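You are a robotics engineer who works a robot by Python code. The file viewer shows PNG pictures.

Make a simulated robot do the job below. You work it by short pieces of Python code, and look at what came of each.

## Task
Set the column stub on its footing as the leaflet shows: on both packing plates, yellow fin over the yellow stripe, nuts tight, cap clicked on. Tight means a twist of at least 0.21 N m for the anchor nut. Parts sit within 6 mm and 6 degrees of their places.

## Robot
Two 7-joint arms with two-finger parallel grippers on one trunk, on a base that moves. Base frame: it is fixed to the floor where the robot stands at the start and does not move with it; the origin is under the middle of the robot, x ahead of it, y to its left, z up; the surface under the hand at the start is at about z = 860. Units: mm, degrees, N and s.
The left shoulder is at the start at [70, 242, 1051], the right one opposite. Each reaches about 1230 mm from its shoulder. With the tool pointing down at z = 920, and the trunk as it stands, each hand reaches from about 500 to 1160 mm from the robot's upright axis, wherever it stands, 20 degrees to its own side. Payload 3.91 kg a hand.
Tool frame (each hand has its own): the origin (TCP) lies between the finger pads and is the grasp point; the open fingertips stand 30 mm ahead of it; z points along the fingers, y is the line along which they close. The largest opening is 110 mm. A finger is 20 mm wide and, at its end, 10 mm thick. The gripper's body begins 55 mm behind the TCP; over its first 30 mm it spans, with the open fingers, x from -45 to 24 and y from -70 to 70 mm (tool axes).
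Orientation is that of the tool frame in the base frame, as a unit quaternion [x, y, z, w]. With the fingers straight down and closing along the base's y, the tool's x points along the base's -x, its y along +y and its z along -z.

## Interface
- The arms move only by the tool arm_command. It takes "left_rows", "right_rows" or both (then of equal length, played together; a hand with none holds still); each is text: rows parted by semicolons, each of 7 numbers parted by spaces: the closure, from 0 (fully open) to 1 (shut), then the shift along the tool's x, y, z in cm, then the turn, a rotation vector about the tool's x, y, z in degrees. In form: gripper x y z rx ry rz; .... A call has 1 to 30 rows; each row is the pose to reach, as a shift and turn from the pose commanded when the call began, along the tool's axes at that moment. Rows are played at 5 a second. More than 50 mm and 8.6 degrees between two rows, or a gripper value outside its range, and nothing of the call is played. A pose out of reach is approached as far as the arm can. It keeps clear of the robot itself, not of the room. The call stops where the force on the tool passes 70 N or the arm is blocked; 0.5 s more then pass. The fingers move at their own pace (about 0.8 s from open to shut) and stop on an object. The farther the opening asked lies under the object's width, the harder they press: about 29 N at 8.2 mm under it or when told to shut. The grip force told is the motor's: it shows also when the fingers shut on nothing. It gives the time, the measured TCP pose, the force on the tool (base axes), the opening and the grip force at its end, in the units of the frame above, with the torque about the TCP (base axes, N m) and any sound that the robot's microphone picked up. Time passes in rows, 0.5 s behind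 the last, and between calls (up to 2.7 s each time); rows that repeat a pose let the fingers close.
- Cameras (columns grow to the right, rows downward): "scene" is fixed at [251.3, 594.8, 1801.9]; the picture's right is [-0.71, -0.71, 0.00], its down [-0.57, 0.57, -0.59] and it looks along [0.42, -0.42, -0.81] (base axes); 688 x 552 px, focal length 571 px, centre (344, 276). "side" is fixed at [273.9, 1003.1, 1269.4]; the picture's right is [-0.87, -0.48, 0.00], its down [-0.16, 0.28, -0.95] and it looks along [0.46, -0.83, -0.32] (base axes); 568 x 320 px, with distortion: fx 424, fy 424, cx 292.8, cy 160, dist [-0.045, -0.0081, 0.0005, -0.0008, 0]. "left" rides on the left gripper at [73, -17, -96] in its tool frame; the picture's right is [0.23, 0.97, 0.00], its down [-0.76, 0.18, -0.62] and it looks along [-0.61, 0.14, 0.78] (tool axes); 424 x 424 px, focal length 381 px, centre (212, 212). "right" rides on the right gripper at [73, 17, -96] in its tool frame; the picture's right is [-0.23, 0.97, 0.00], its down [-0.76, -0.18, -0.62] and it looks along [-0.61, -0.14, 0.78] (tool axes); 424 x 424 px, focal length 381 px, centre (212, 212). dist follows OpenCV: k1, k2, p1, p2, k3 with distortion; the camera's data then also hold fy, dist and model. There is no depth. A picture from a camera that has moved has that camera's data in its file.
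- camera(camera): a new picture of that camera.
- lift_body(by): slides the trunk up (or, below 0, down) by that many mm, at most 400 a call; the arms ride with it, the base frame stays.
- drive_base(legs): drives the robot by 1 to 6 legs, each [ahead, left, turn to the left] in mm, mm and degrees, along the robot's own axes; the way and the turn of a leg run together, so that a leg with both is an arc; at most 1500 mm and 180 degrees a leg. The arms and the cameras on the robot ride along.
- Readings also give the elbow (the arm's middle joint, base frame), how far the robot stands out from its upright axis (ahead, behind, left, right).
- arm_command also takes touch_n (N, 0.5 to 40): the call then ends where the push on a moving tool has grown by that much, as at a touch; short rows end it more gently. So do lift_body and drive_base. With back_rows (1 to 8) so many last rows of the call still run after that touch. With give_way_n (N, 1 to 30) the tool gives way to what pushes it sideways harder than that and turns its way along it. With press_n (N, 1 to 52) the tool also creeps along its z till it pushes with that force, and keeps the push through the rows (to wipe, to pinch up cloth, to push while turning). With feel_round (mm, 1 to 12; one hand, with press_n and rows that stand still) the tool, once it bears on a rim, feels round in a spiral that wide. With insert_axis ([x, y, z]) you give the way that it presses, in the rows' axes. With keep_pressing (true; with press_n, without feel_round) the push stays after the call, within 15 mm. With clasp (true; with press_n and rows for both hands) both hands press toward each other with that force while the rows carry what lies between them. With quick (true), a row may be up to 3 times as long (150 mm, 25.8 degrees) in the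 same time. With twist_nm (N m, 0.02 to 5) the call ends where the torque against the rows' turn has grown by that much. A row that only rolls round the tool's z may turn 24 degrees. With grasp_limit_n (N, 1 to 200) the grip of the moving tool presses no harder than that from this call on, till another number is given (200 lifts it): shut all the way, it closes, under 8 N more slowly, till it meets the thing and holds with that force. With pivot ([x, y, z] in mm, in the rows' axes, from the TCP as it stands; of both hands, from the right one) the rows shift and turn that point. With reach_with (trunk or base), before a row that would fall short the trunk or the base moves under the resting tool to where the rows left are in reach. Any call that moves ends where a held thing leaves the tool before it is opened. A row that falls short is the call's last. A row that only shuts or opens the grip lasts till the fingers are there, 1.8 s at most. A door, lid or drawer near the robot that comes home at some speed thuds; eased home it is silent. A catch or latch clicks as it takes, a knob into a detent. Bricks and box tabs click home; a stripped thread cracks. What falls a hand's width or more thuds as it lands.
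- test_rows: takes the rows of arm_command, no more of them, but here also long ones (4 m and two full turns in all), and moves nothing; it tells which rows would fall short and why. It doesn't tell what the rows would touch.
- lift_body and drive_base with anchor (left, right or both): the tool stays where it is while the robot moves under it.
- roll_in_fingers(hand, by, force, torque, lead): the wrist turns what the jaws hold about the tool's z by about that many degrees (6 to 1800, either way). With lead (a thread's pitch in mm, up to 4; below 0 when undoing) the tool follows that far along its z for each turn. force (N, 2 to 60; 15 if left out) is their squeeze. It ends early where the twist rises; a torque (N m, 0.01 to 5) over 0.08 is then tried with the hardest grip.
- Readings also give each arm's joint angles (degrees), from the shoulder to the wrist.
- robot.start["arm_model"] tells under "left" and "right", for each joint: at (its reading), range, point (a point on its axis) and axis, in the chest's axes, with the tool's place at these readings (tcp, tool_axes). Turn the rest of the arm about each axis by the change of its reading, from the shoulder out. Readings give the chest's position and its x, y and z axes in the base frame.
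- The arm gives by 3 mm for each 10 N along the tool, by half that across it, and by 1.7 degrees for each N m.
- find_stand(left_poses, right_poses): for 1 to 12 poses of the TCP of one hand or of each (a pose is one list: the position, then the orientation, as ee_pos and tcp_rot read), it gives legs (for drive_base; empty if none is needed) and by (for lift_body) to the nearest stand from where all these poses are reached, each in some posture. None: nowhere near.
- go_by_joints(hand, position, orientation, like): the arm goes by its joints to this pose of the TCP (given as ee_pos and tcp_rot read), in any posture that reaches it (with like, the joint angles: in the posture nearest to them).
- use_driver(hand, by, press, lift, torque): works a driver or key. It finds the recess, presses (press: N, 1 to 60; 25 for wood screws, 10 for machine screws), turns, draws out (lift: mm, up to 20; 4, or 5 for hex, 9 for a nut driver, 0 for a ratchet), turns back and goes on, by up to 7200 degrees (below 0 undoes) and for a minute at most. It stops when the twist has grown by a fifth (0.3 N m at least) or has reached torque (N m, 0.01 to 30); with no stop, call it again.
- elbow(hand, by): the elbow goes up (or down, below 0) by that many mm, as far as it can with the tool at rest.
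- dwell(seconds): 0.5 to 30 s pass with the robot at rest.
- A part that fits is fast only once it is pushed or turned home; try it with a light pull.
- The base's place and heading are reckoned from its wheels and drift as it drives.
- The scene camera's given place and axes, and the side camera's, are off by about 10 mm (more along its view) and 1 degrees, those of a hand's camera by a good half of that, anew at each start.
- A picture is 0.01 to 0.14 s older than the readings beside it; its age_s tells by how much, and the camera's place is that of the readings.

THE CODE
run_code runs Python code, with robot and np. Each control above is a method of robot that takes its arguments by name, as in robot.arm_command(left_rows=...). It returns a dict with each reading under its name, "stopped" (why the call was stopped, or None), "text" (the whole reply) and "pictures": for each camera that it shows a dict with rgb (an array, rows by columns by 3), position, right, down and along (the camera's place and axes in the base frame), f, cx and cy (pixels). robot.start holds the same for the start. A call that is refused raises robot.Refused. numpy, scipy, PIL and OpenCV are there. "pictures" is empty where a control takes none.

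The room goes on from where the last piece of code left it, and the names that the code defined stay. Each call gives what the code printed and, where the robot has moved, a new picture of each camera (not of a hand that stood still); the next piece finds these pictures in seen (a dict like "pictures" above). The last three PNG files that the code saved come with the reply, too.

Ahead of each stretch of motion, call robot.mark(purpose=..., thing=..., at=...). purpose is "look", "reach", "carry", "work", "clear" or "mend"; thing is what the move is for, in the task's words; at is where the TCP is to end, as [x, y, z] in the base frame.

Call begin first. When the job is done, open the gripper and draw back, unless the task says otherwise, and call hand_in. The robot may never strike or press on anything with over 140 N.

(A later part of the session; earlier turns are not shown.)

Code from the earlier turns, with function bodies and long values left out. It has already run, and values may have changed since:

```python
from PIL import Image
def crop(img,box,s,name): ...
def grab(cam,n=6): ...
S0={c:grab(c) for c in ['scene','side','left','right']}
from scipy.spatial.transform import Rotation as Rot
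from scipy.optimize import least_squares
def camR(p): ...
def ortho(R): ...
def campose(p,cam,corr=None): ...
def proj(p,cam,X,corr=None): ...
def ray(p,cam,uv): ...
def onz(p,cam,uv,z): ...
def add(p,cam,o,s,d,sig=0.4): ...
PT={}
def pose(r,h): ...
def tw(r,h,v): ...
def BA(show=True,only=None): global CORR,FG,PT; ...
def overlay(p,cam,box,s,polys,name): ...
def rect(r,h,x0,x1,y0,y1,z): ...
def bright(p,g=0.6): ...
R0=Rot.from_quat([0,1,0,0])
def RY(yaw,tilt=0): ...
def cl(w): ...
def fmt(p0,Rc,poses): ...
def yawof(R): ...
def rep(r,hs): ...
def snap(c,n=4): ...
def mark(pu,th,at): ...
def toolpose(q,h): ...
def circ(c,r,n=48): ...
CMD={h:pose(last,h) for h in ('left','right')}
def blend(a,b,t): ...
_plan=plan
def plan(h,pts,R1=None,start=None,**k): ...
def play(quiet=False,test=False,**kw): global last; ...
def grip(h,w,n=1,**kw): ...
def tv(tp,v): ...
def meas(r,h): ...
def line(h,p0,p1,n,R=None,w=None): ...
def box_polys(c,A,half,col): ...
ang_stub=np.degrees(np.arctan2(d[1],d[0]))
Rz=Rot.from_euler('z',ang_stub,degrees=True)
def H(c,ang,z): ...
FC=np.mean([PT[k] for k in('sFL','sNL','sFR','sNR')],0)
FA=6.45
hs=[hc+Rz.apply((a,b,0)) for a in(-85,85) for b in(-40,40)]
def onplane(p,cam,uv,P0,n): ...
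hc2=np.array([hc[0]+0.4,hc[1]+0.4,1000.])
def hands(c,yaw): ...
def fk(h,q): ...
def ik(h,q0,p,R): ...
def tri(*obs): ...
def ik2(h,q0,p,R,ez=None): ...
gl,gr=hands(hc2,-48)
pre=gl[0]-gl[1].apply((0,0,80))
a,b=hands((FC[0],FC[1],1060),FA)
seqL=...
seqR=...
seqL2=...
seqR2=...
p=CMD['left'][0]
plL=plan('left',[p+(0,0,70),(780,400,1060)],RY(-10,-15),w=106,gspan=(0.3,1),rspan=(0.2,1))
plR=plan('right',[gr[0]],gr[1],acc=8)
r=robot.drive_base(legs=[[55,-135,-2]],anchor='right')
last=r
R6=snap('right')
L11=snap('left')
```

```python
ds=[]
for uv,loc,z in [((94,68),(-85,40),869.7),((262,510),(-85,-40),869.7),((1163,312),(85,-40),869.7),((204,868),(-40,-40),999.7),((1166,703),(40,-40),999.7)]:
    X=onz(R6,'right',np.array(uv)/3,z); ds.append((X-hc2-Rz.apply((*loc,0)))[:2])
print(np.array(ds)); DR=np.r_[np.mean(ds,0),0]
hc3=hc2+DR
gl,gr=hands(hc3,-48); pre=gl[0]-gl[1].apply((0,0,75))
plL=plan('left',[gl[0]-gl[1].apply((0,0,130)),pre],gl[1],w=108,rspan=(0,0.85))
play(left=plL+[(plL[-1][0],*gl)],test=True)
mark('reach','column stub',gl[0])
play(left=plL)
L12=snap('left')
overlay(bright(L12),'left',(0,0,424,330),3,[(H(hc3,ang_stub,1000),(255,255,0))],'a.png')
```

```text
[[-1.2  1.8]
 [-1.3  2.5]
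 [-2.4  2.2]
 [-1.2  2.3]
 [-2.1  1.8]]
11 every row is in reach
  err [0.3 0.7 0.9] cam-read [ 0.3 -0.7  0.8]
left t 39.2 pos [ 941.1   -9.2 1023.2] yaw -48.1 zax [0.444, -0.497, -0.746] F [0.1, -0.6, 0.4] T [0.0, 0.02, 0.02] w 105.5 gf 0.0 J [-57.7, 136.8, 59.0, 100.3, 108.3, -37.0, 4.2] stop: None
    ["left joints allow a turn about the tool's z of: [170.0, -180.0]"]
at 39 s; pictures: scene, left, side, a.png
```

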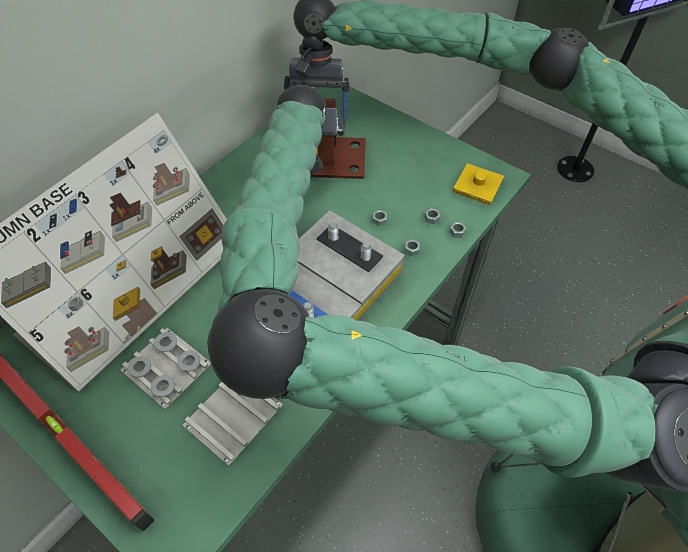

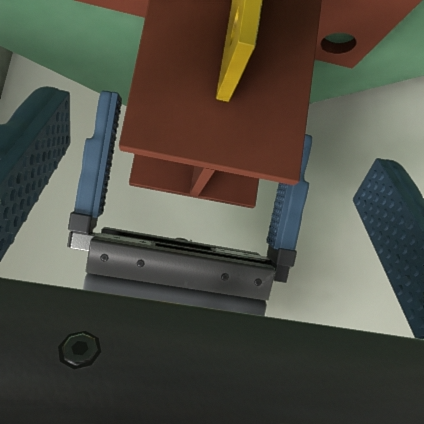

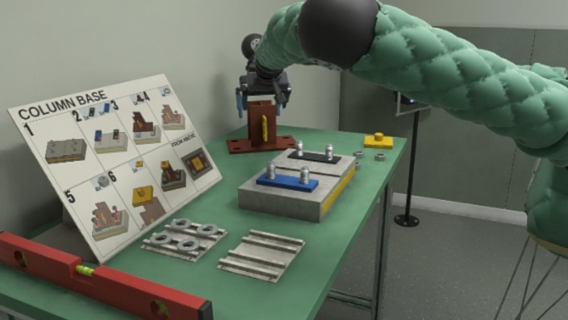

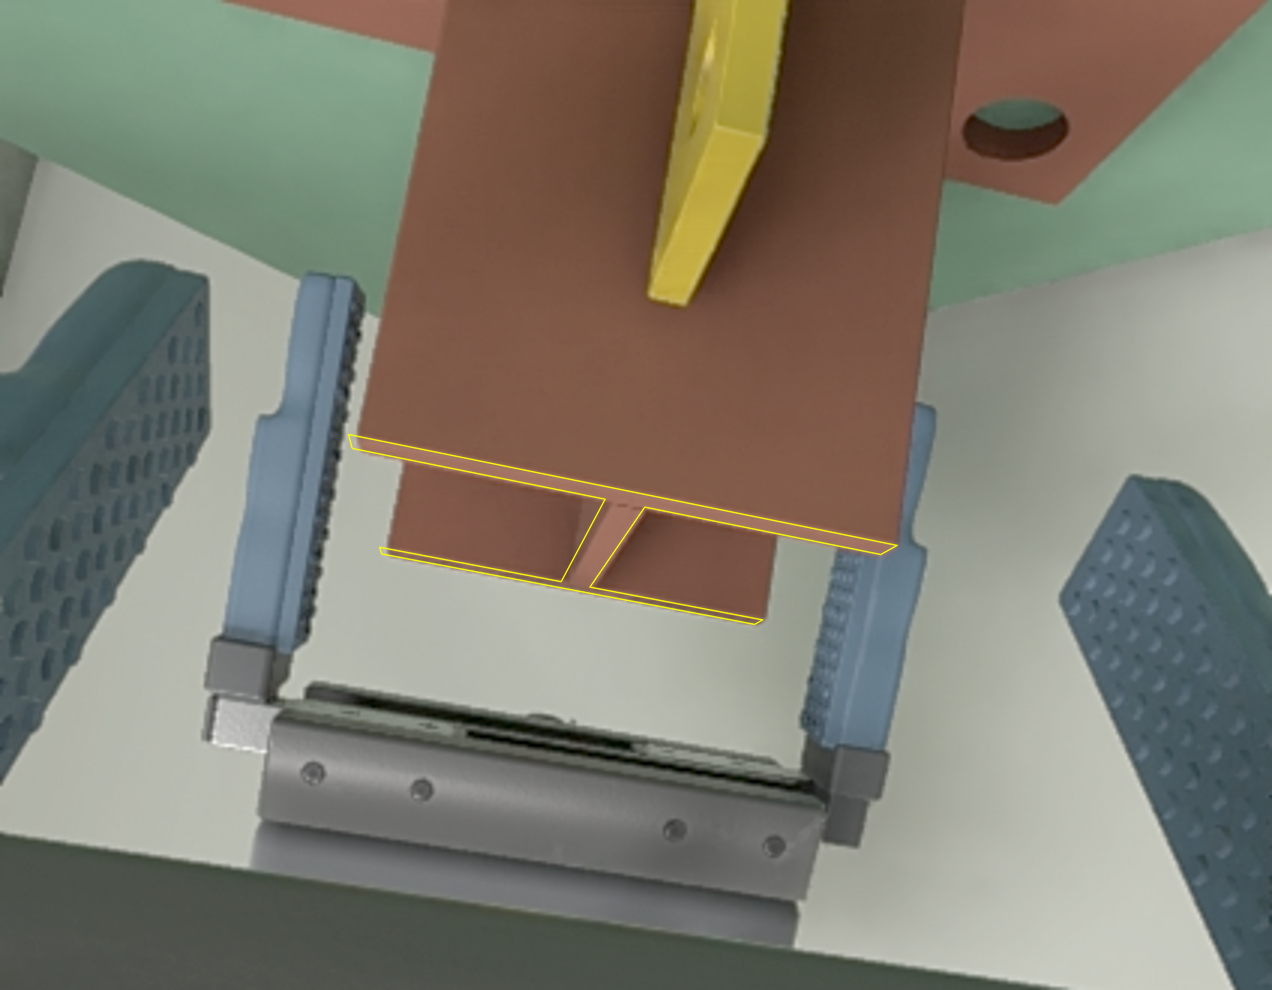

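```python
eR=meas(last,'right')[0]-CMD['right'][0]
play(left=plan('left',[gl[0]],gl[1],w=98,acc=10,gspan=(0.5,1)),right=plan('right',[gr[0]],gr[1],w=98))
play(left=[(1,*CMD['left'])],right=[(1,*CMD['right'])])
R7=snap('right'); L13=snap('left'); G0={h:meas(last,h) for h in CMD}
mark('carry','column stub',hands((FC[0],FC[1],1060),FA)[1][0])
C0={h:CMD[h] for h in CMD}
play(left=plan('left',[CMD['left'][0]+(0,0,22)],acc=6),right=plan('right',[CMD['right'][0]+(0,0,22)],acc=6))
for h in CMD: CMD[h]=(C0[h][0]+(0,0,22),C0[h][1])
R8=snap('right'); L14=snap('left')
Image.fromarray(np.vstack([np.hstack([R7['rgb'],R8['rgb']]),np.hstack([L13['rgb'],L14['rgb']])])).resize((1272,1272)).save('b.png')
```

```text
err [ 0.2 -1.1 -1.5] cam-read [ 2.3 -0.9  0.6]
  err [-1.  -0.7  1.1] cam-read [0.4 1.1 0.4]
left t 41.6 pos [973.5 -48.2 965.2] yaw -48.0 zax [0.451, -0.497, -0.741] F [0.3, 0.1, 0.0] T [0.0, 0.0, -0.01] w 97.8 gf 0.1 J [-62.1, 142.2, 57.4, 96.2, 106.0, -31.7, 5.8] stop: None
right t 41.6 pos [1022.4 -103.3  974.9] yaw -47.8 zax [-0.175, 0.188, -0.966] F [0.1, -0.6, 0.0] T [0.01, -0.01, -0.01] w 97.5 gf 0.0 J [96.8, 9.1, -88.5, 52.8, -71.6, 95.5, -88.6] stop: None
    ["left joints allow a turn about the tool's z of: [170.0, -170.0]", "right joints allow a turn about the tool's z of: [270.0, -80.0]"]
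  err [ 0.  -1.1 -0.9] cam-read [ 2.3 -0.9  0.6]
  err [ 0.8 -0.1 -0.4] cam-read [ 1.8 -2.   1.6]
left t 42.8 pos [973.4 -48.4 965.4] yaw -48.1 zax [0.447, -0.5, -0.741] F [-1.2, -2.2, 2.1] T [-0.21, 0.35, -0.51] w 79.9 gf 28.6 J [-62.2, 142.1, 57.5, 96.2, 106.2, -31.8, 5.7] stop: None
right t 42.8 pos [1023.3 -101.3  973.1] yaw -48.1 zax [-0.172, 0.194, -0.966] F [-0.2, -2.5, -0.3] T [0.82, -0.65, -0.15] w 79.9 gf 28.7 J [96.7, 9.1, -88.5, 52.8, -71.7, 95.3, -88.6] stop: None
    ["left joints allow a turn about the tool's z of: [170.0, -170.0]", "right joints allow a turn about the tool's z of: [270.0, -80.0]"]
  err [-1.1  0.4 -2.3] cam-read [ 0.  -1.1  0.3]
  err [-1.3  0.2 -2.6] cam-read [ 1.6 -0.1  1.4]
left t 44.1 pos [973.4 -47.1 985.9] yaw -48.4 zax [0.443, -0.504, -0.742] F [-1.4, -4.9, -15.7] T [-0.09, -0.02, -0.16] w 79.9 gf 28.8 J [-60.9, 141.7, 58.4, 96.4, 107.6, -33.4, 4.8] stop: None
right t 44.1 pos [1021.5 -102.   992.9] yaw -48.2 zax [-0.172, 0.188, -0.967] F [1.0, 4.3, -21.3] T [-0.1, -0.12, -0.15] w 79.9 gf 28.8 J [98.0, 9.3, -88.0, 53.1, -71.2, 96.5, -87.8] stop: None
    ["left joints allow a turn about the tool's z of: [170.0, -170.0]", "right joints allow a turn about the tool's z of: [270.0, -80.0]"]
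at 44 s; pictures: scene, right, left, side, b.png
```

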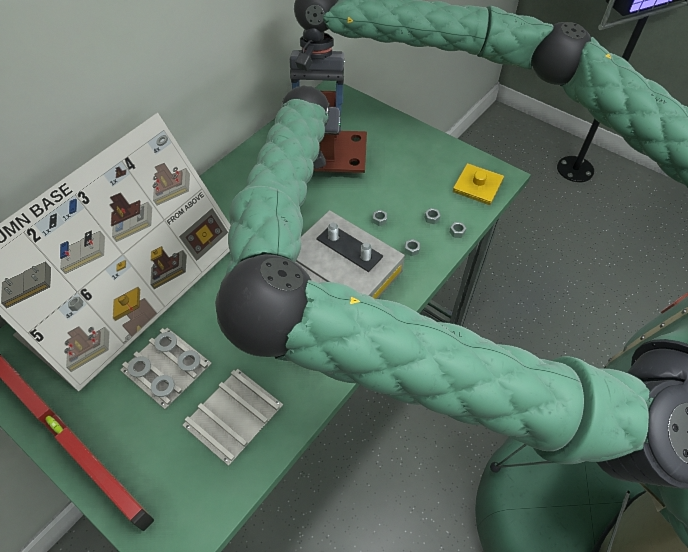

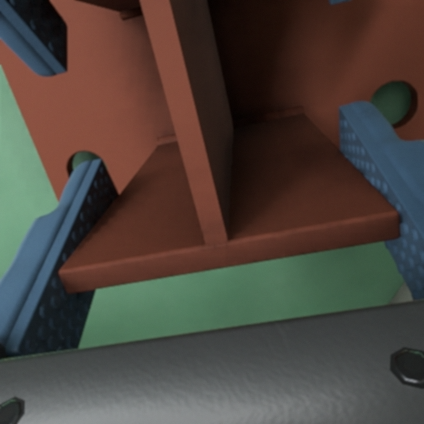

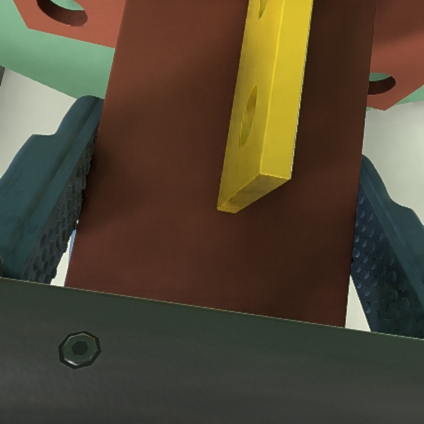

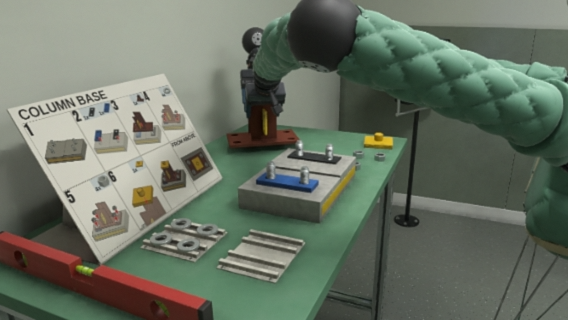

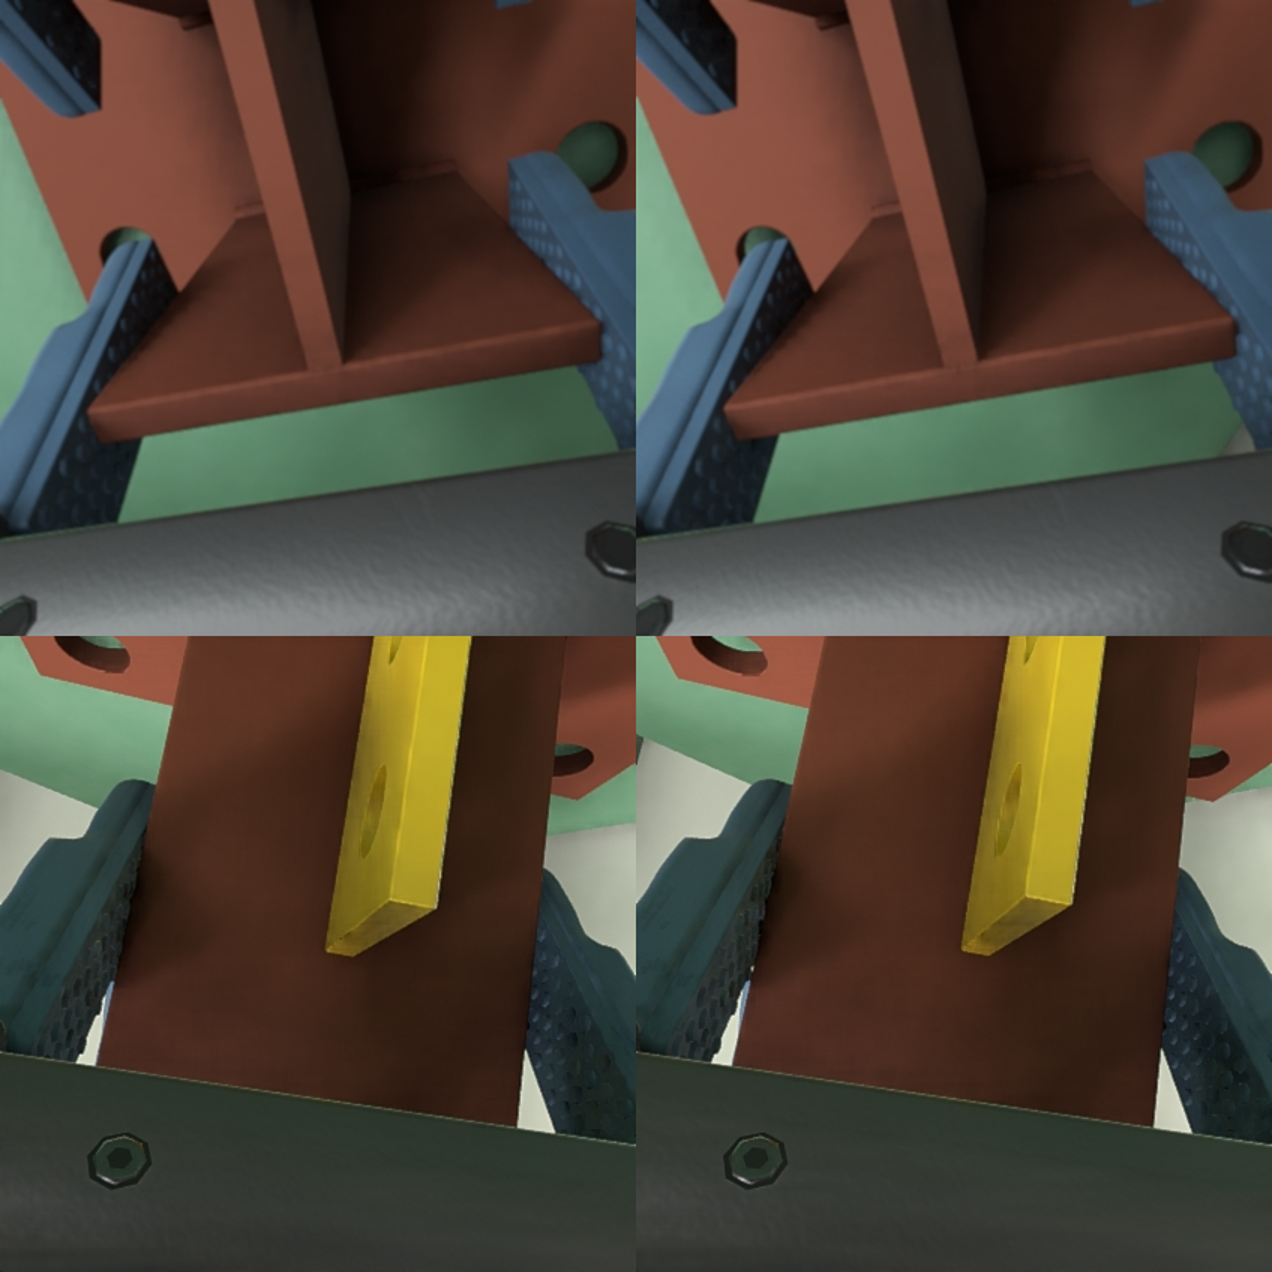

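```python
def rigid(base,c0,dpos,dyaw):
    Z=Rot.from_euler('z',dyaw,degrees=True)
    return {h:(1,c0+dpos+Z.apply(base[h][0]-c0),Z*base[h][1]) for h in base}
def both(steps,c0,test=False,**kw):
    base={h:CMD[h] for h in CMD}; rows=[rigid(base,c0,np.array(d,float),a) for d,a in steps]
    r=play(left=[x['left'] for x in rows],right=[x['right'] for x in rows],test=test,**kw)
    if not test and not r['stopped']:
        for h in CMD: CMD[h]=rows[-1][h][1:]
    return r
c0=hc3+(0,0,22); D=np.r_[(FC+DR-hc3)[:2],100]; dy=FA+48.2
pl=_plan('right',[c0+(0,0,102)+0.06*D*(1,1,0),c0+D],v=19,acc=3.2,rad=70,start=(c0,R0))
steps=[]
for g,p,_ in pl:
    t=np.dot((p-c0)[:2],D[:2])/np.dot(D[:2],D[:2]); steps.append((p-c0,dy*t))
print(len(steps)); print(np.array([np.r_[s[0],s[1]] for s in steps])[::3])
both(steps,c0,test=True)
```

```text
30
[[  -0.4    0.3    2.1    0.1]
 [  -4.4    4.    26.5    0.9]
 [ -15.9   14.4   74.     3.1]
 [ -50.5   45.8   99.8    9.8]
 [ -91.2   82.6  101.4   17.6]
 [-131.9  119.5  101.1   25.5]
 [-172.6  156.4  100.8   33.3]
 [-213.3  193.3  100.5   41.2]
 [-253.2  229.4  100.2   48.9]
 [-277.9  251.8  100.    53.7]]
30 every row is in reach
at 44 s; pictures: scene, side
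```

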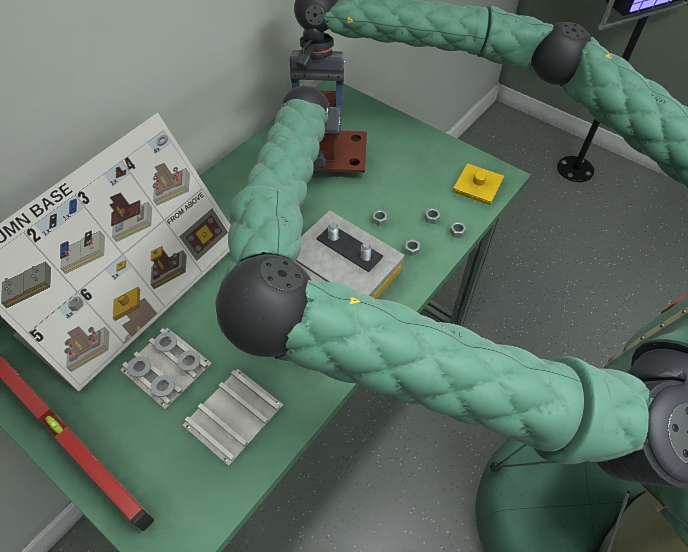

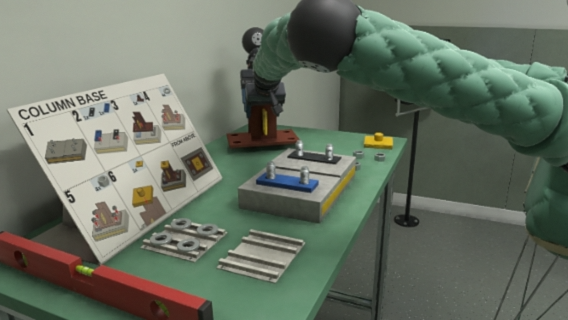

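```python
both(steps,c0)
R9=snap('right'); L15=snap('left'); C11=snap('scene'); D11=snap('side')
Image.fromarray(np.hstack([bright(R8)['rgb'],bright(R9)['rgb']])).resize((1696,848)).save('a.png')
crop(C11['rgb'],(220,170,420,370),6,'b.png')
crop(bright(D11)['rgb'],(230,90,380,210),8,'c.png')
```

```text
err [-1.6  0.6 -0.7] cam-read [ 0.6 -0.   1.3]
  err [0.  0.1 0.1] cam-read [ 1.7 -0.6 -0.2]
left t 50.7 pos [ 678.3  177.6 1087.1] yaw 6.7 zax [0.665, 0.079, -0.743] F [-1.9, -2.2, -18.1] T [-0.06, 0.0, 0.0] w 80.0 gf 29.1 J [-19.2, 118.0, 37.2, 137.1, 76.5, -67.8, 78.9] stop: None
right t 50.7 pos [ 751.9  186.1 1096.4] yaw 6.6 zax [-0.254, -0.031, -0.967] F [2.1, 1.7, -19.2] T [0.04, 0.03, -0.12] w 80.0 gf 29.5 J [108.2, -8.0, -87.0, 67.0, -59.8, 102.1, -109.6] stop: None
    ["left joints allow a turn about the tool's z of: [260.0, -90.0]", "right joints allow a turn about the tool's z of: [230.0, -60.0]"]
at 51 s; pictures: scene, right, left, side, a.png, b.png, c.png
```

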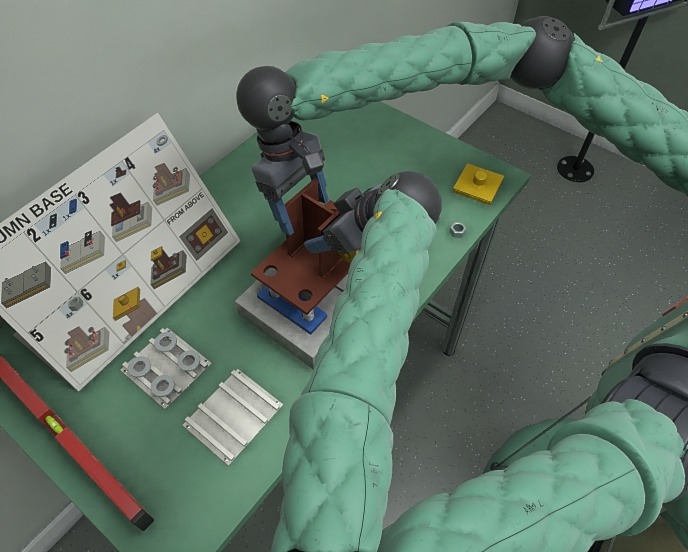

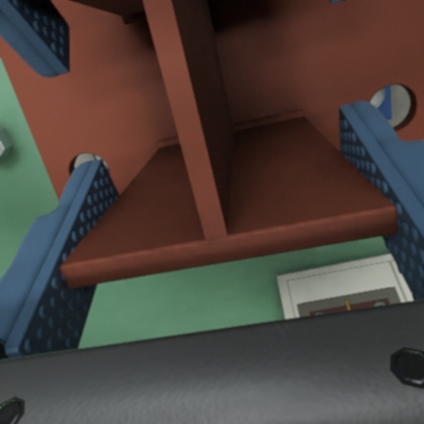

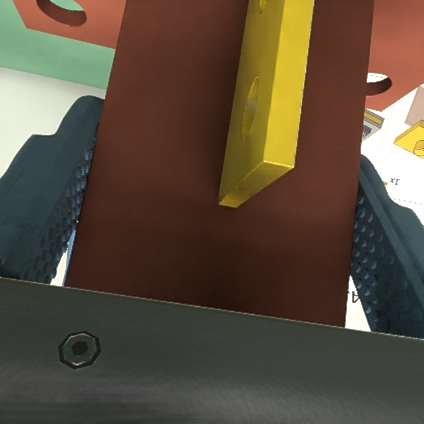

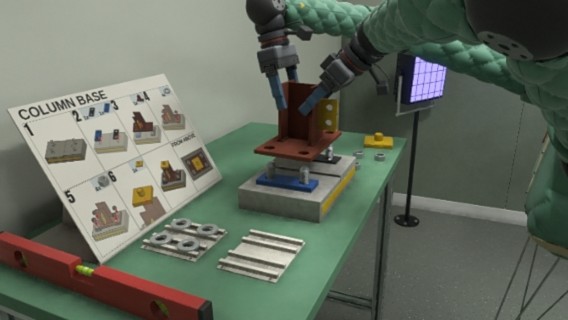

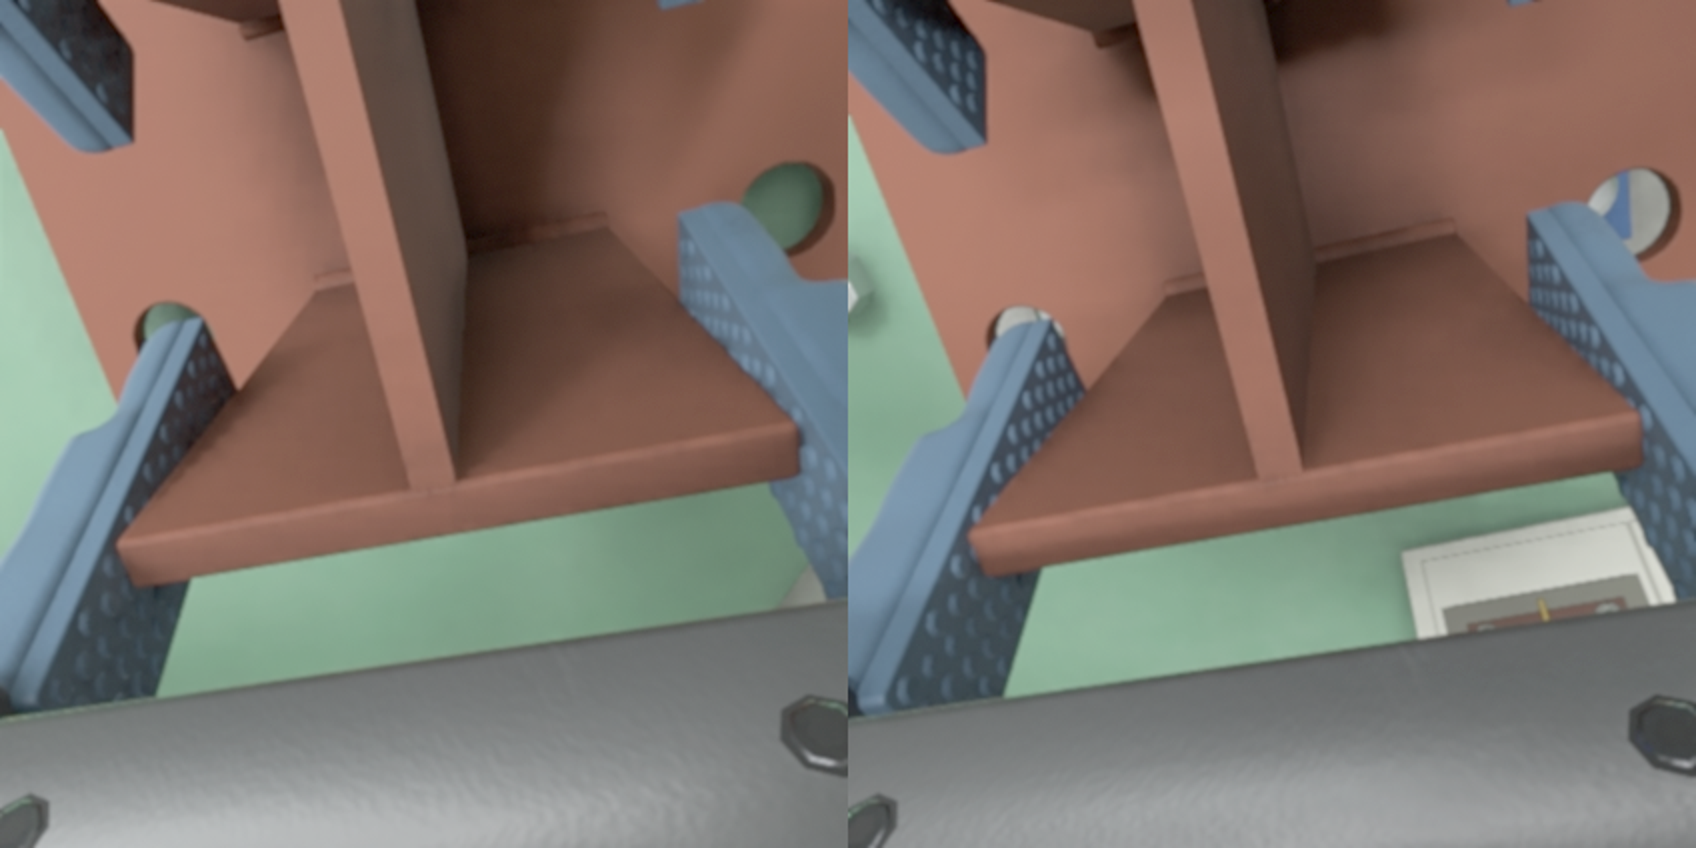

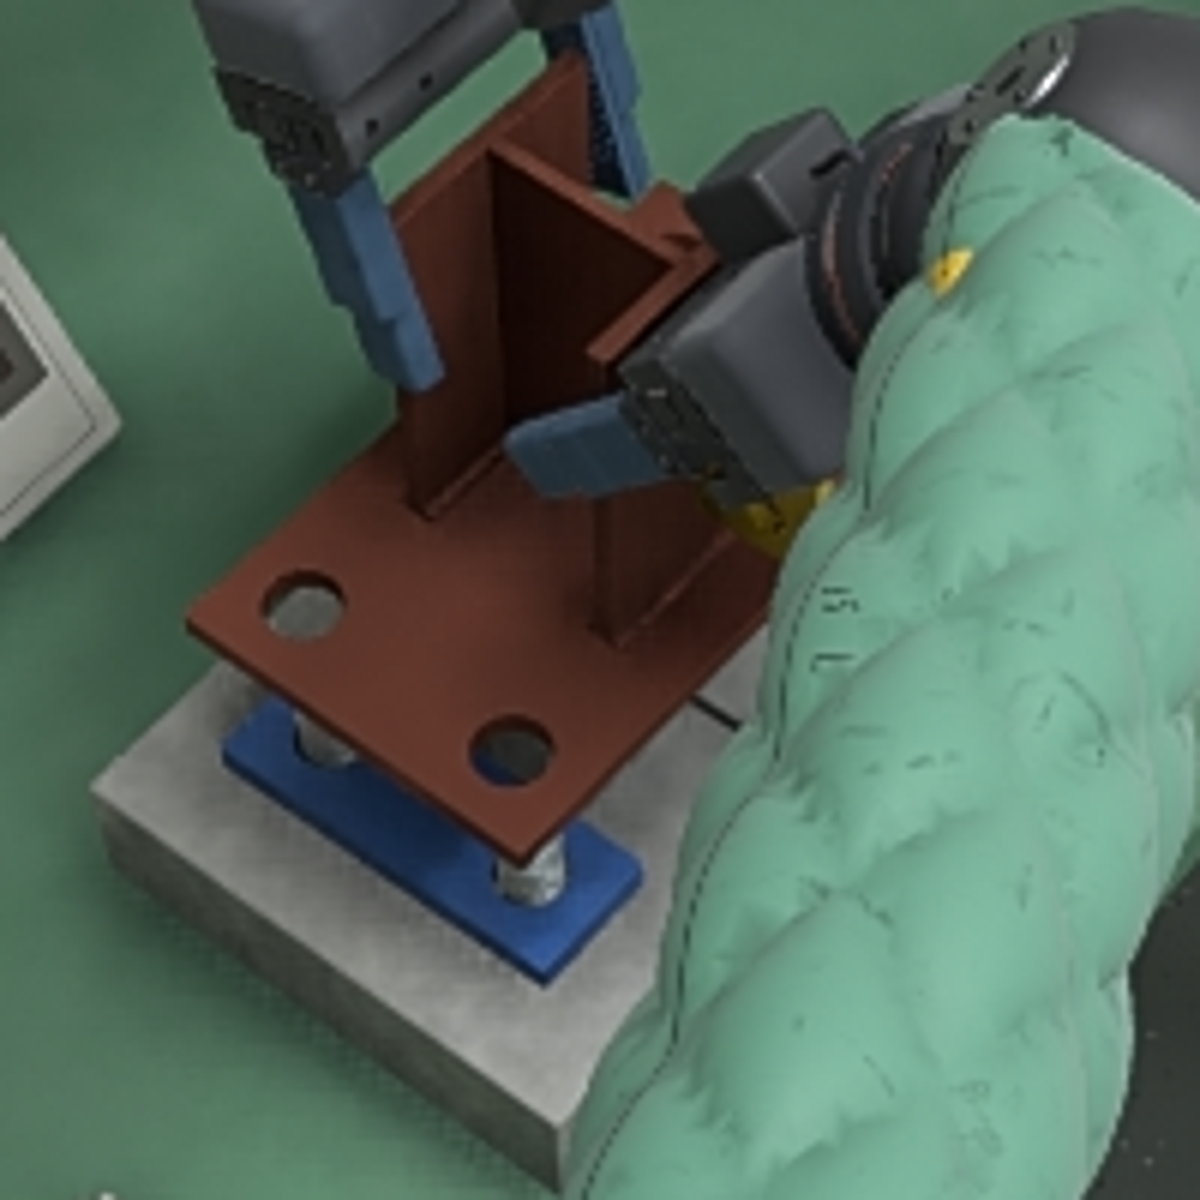

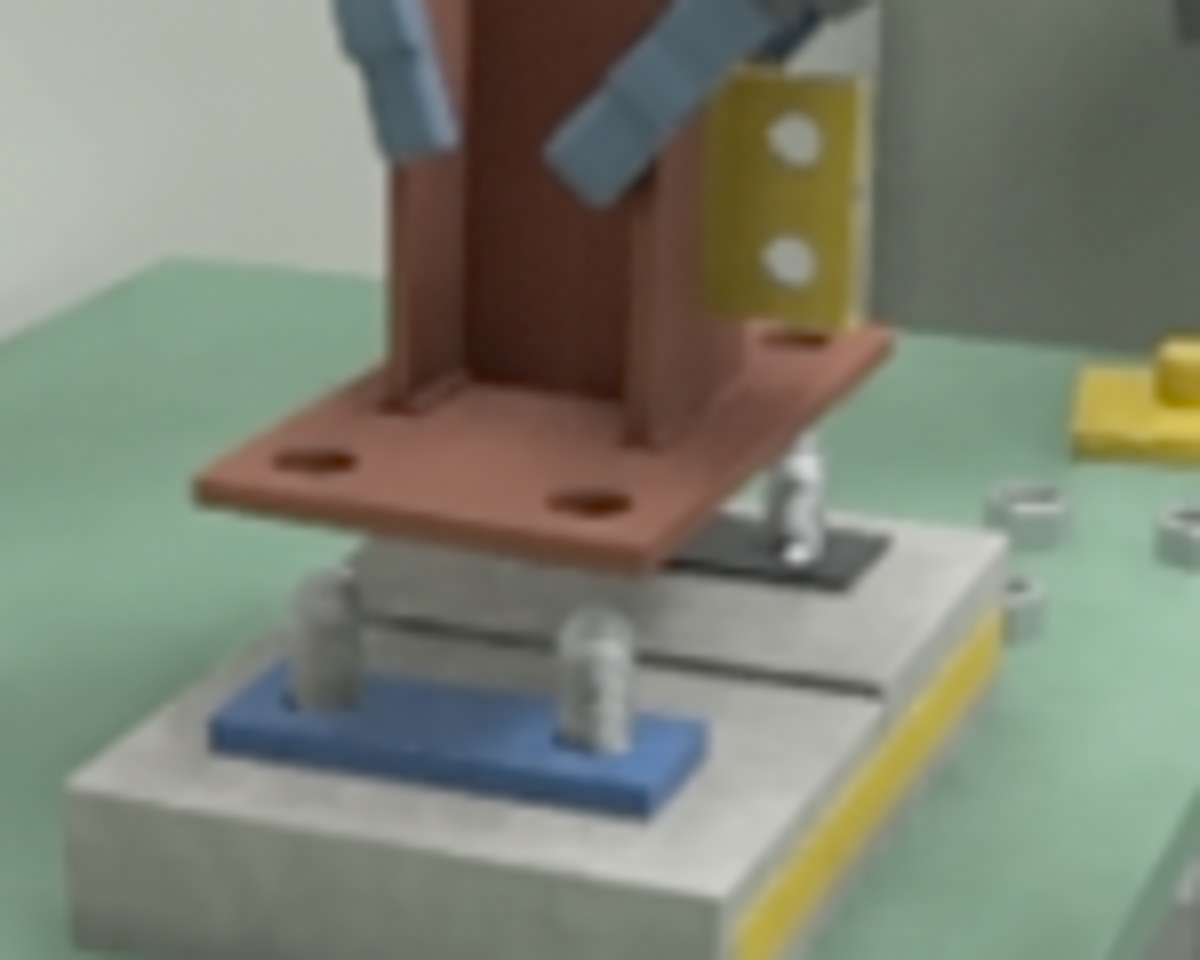

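```python
print(C11['position'],S0['scene']['position'])
def fitpose(obs,c,yaw):
    def f(x):
        R=Rot.from_rotvec(np.radians(x[3:]))*Rot.from_euler('z',yaw,degrees=True)
        return np.concatenate([proj(p,cam,c+x[:3]+R.apply(loc))-uv for p,cam,loc,uv in obs])
    s=least_squares(f,np.zeros(6)); print('res',s.fun); return s.x
ob=[(C11,'scene',l,np.array(uv)/6+(220,170)) for l,uv in [((40,85,0),(304,606)),((-40,85,0),(512,751)),((64,110,0),(185,617)),((-64,110,0),(520,855)),((64,-110,0),(661,182)),((-40,40,130),(603,362)),((33.5,2.5,130),(487,149)),((-33.5,2.5,130),(671,262)),((40,-40,130),(567,52))]]
ob+=[(D11,'side',l,np.array(uv)/8+(230,90)) for l,uv in [((40,85,0),(315,461)),((-40,85,0),(589,503)),((-40,-85,0),(796,340)),((64,110,0),(194,478)),((-64,110,0),(649,549)),((-64,-110,0),(892,328))]]
x=fitpose(ob,FC,FA); print(np.round(x,2).tolist(),FC)
```

```text
[ 251.3  594.8 1801.9] [ 251.3  594.8 1801.9]
res [-0.   0.2  0.1  0.1 -0.1  0.4 -0.   0.2  0.4 -0.2  0.2  0.1 -0.6 -0.4  0.8  0.4 -0.1 -0.7  0.   0.4  0.2  0.  -0.3  0.  -0.1  0.2 -0.8 -0.5  0.1  0.1]
[1.6, 0.98, 31.77, 0.31, -0.75, 0.05] [717.8 179.4 958.2]
at 51 s; pictures: none, as the robot has not moved
```

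```python
def rigid(base,c0,dpos,rv):
    Z=Rot.from_rotvec(np.radians(rv if np.ndim(rv) else (0,0,rv)))
    return {h:(1,c0+dpos+Z.apply(base[h][0]-c0),Z*base[h][1]) for h in base}
cb=FC+DR+x[:3]; rv=np.array([-0.2,0.7,-0.05])
steps=[((-1.5*min(1,z/12),-0.9*min(1,z/12),-z),rv*min(1,z/12)) for z in [4,8,12,16,20,24,28,32,36,40,44,48,52,56,60,63,66]]
B0={h:CMD[h] for h in CMD}
r=both(steps,cb,touch_n=9)
D12=snap('side'); C12=snap('scene')
crop(bright(D12)['rgb'],(230,110,380,230),8,'c.png'); crop(C12['rgb'],(220,200,400,370),6,'b.png')
```

```text
err [-0.6  0.6  8.9] cam-read [ 0.9 -0.9  0.3]
  err [-0.8 -1.   9.1] cam-read [ 2.  -2.  -1.5]
left t 54.4 pos [ 678.8  177.6 1031.6] yaw 6.8 zax [0.654, 0.078, -0.752] F [-1.1, -0.4, -16.1] T [-0.06, -0.09, -0.08] w 80.0 gf 29.1 J [-23.6, 117.6, 34.8, 139.2, 69.9, -66.0, 83.1] stop: stopped in row 16 (right hand): the force on the tool changed by as much as was asked; the commanded pose now lies on the row's line, as far along as the tool got
right t 54.4 pos [ 750.7  185.2 1039.6] yaw 6.5 zax [-0.268, -0.031, -0.963] F [1.3, 1.5, -20.0] T [0.15, -0.06, 0.04] w 80.0 gf 28.7 J [104.6, -7.3, -88.6, 69.7, -62.0, 99.3, -109.0] stop: stopped in row 16 (right hand): the force on the tool changed by as much as was asked; the commanded pose now lies on the row's line, as far along as the tool got
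    ["left joints allow a turn about the tool's z of: [270.0, -90.0]", "right joints allow a turn about the tool's z of: [240.0, -60.0]", "stopped in row 16 (right hand): the force on the tool changed by as much as was asked; the commanded pose now lies on the row's line, as far along as the tool got"]
at 54 s; pictures: scene, right, left, side, c.png, b.png
```

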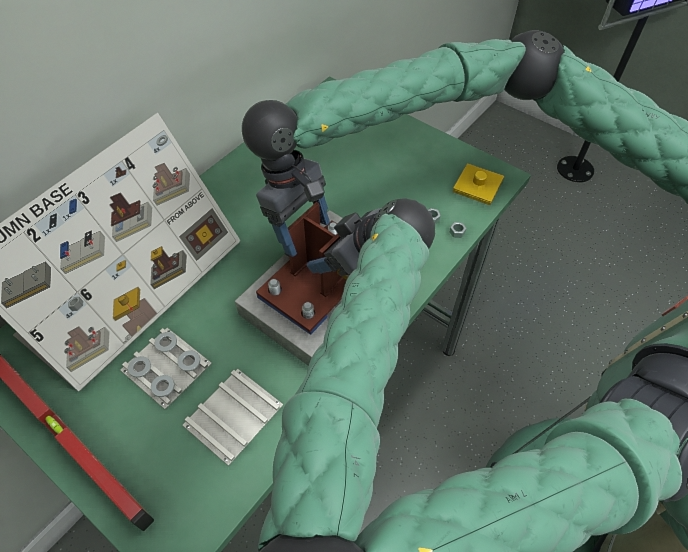

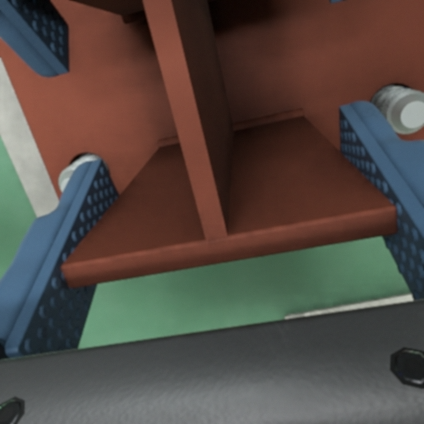

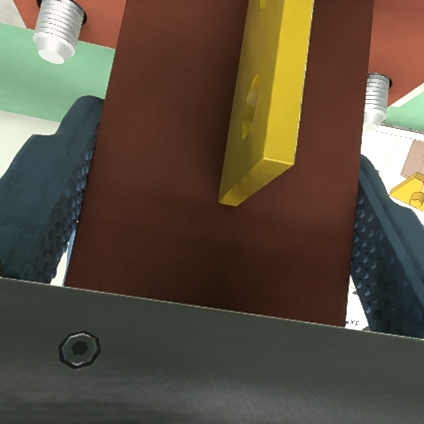

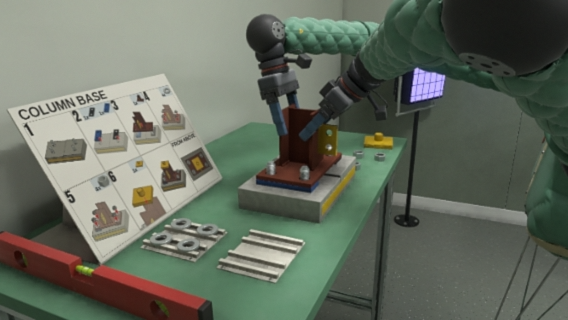

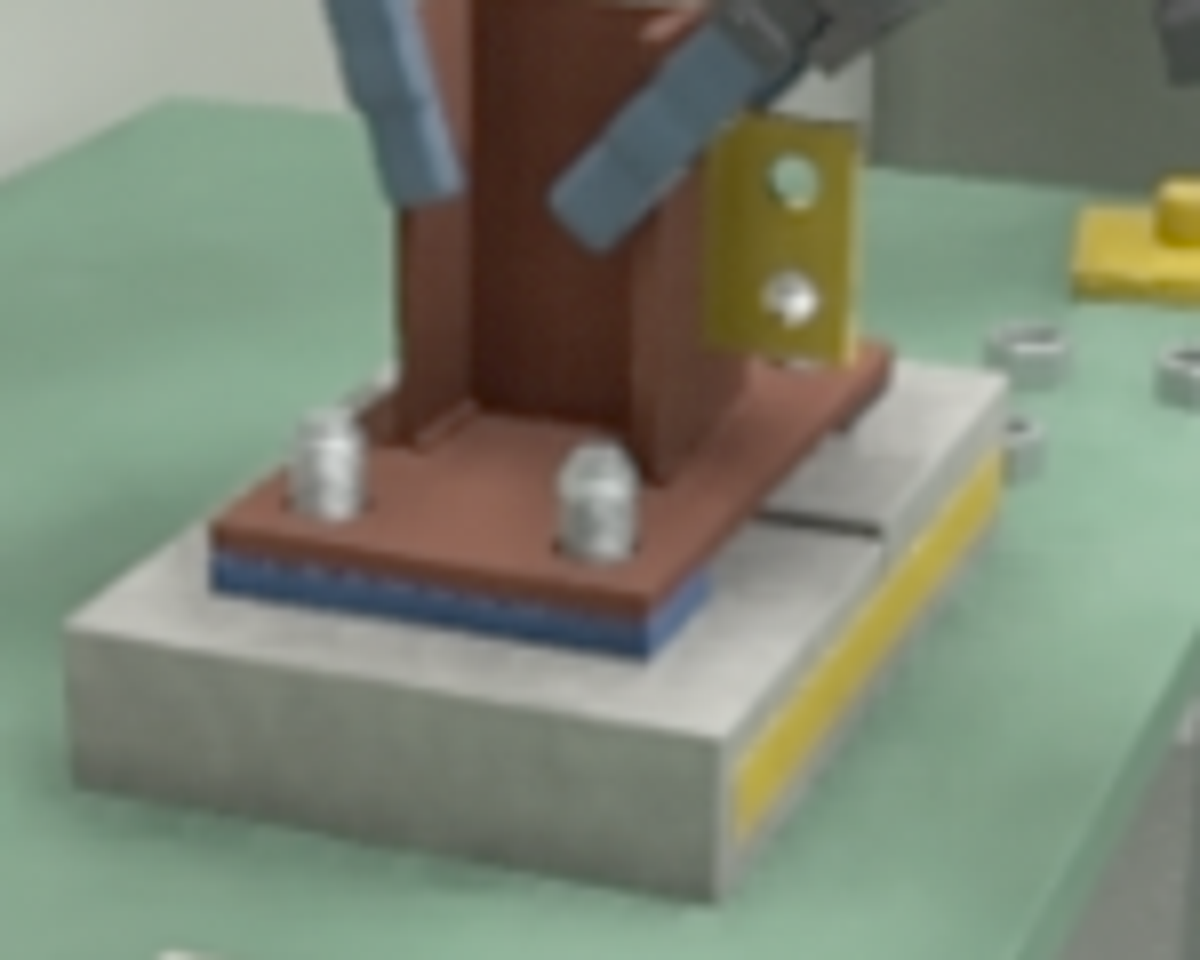

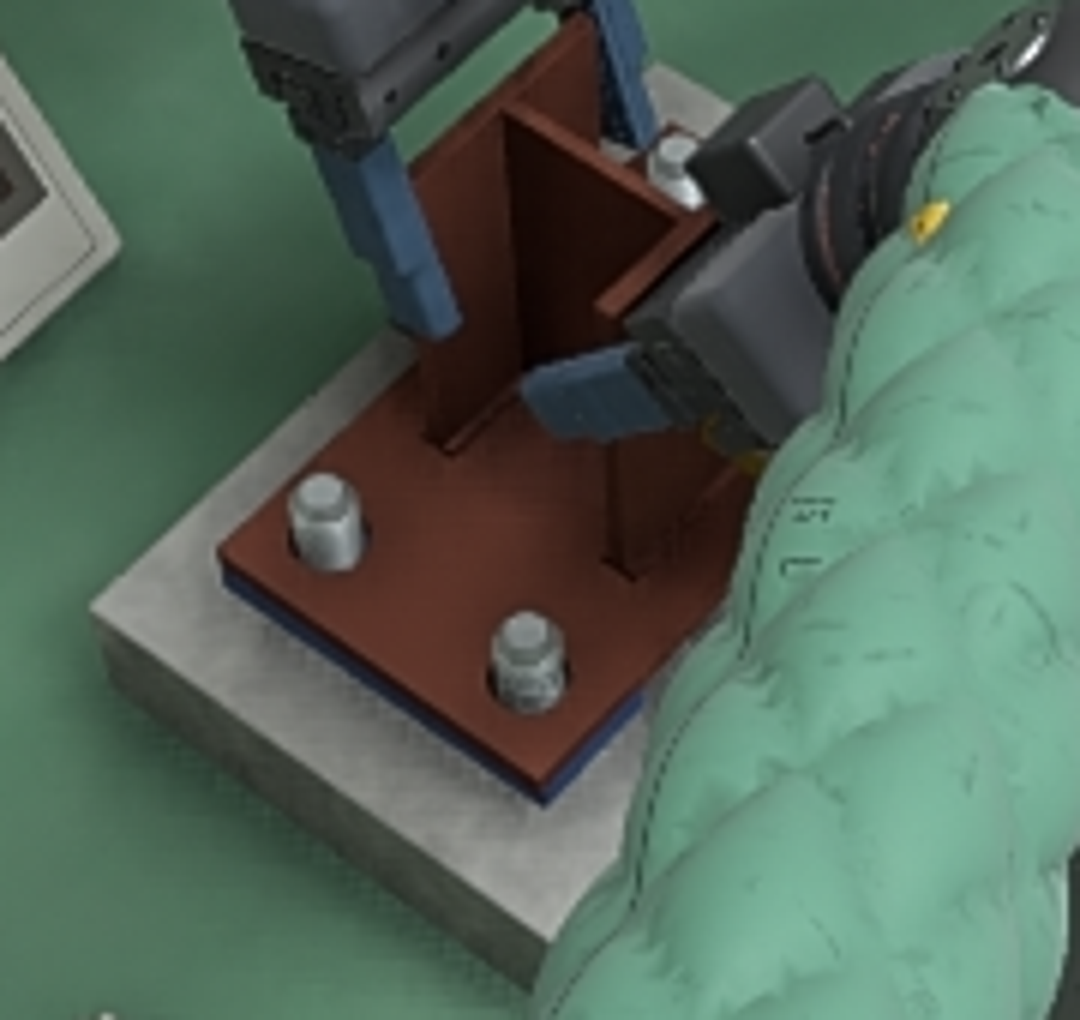

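```python
r=both([((0,0,-z),0) for z in (1.5,3,4.5,5)],cb)
if r['left_force'][2]+r['right_force'][2]>-22:
    mark('clear','column stub',CMD['right'][0]+(0,0,100))
    play(left=[(cl(104),*CMD['left'])],right=[(cl(104),*CMD['right'])])
R10=snap('right'); L16=snap('left'); C13=snap('scene'); D13=snap('side')
FZ=Rot.from_euler('z',FA,degrees=True)
STUD={k:FC+FZ.apply((u,v,0)) for k,u,v in(('FL',40,85),('NL',-40,85),('FR',40,-85),('NR',-40,-85))}
overlay(bright(R10),'right',(0,0,424,330),3,[(H(FC+DR,FA+90,1061),(255,255,0))]+[(circ(s+DR,6.2),(0,255,0)) for s in STUD.values()],'a.png')
overlay(bright(C13),'scene',(220,190,400,370),6,[(H(FC,FA+90,1061),(255,255,0)),(FC+FZ.apply([(64,110,-27),(-64,110,-27),(-64,-110,-27),(64,-110,-27)]),(255,255,0))],'b.png')
overlay(L16,'left',(0,0,424,200),3,[(circ(s+DR,6.2),(0,255,0)) for s in STUD.values()],'c.png')
```

```text
err [-0.3 -0.4  4.4] cam-read [-0.  -1.2 -0.6]
  err [0.4 0.7 4.5] cam-read [ 2.1 -0.  -1.4]
left t 55.4 pos [ 679.   177.4 1031.4] yaw 6.5 zax [0.654, 0.073, -0.753] F [4.2, -1.1, 0.6] T [0.13, 0.22, 0.16] w 80.0 gf 29.5 J [-23.8, 117.6, 34.7, 139.0, 70.0, -65.8, 82.8] stop: None
right t 55.4 pos [ 751.   184.9 1039.1] yaw 6.4 zax [-0.272, -0.031, -0.962] F [3.2, 3.7, -10.7] T [-0.2, 0.17, -0.12] w 80.0 gf 29.1 J [104.4, -7.5, -88.7, 69.3, -61.9, 99.5, -109.1] stop: None
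    ["left joints allow a turn about the tool's z of: [270.0, -90.0]", "right joints allow a turn about the tool's z of: [240.0, -60.0]"]
  err [-0.5 -0.1  4.4] cam-read [ 0.1 -1.2 -0.7]
  err [-0.8  0.7  6.3] cam-read [1.2 0.2 1.4]
left t 57.4 pos [ 678.7  177.7 1031.5] yaw 6.6 zax [0.652, 0.075, -0.754] F [0.1, -0.8, 0.0] T [0.0, -0.02, 0.01] w 103.9 gf 0.0 J [-23.8, 117.6, 34.6, 138.8, 70.1, -65.6, 82.6] stop: None
right t 57.4 pos [ 750.3  184.8 1039.5] yaw 6.5 zax [-0.274, -0.033, -0.961] F [-0.1, -0.1, -0.2] T [-0.01, 0.02, 0.01] w 104.2 gf 0.0 J [104.3, -7.6, -88.6, 69.0, -61.9, 99.7, -109.2] stop: None
    ["left joints allow a turn about the tool's z of: [270.0, -90.0]", "right joints allow a turn about the tool's z of: [250.0, -60.0]"]
at 57 s; pictures: scene, right, left, side, a.png, b.png, c.png
```

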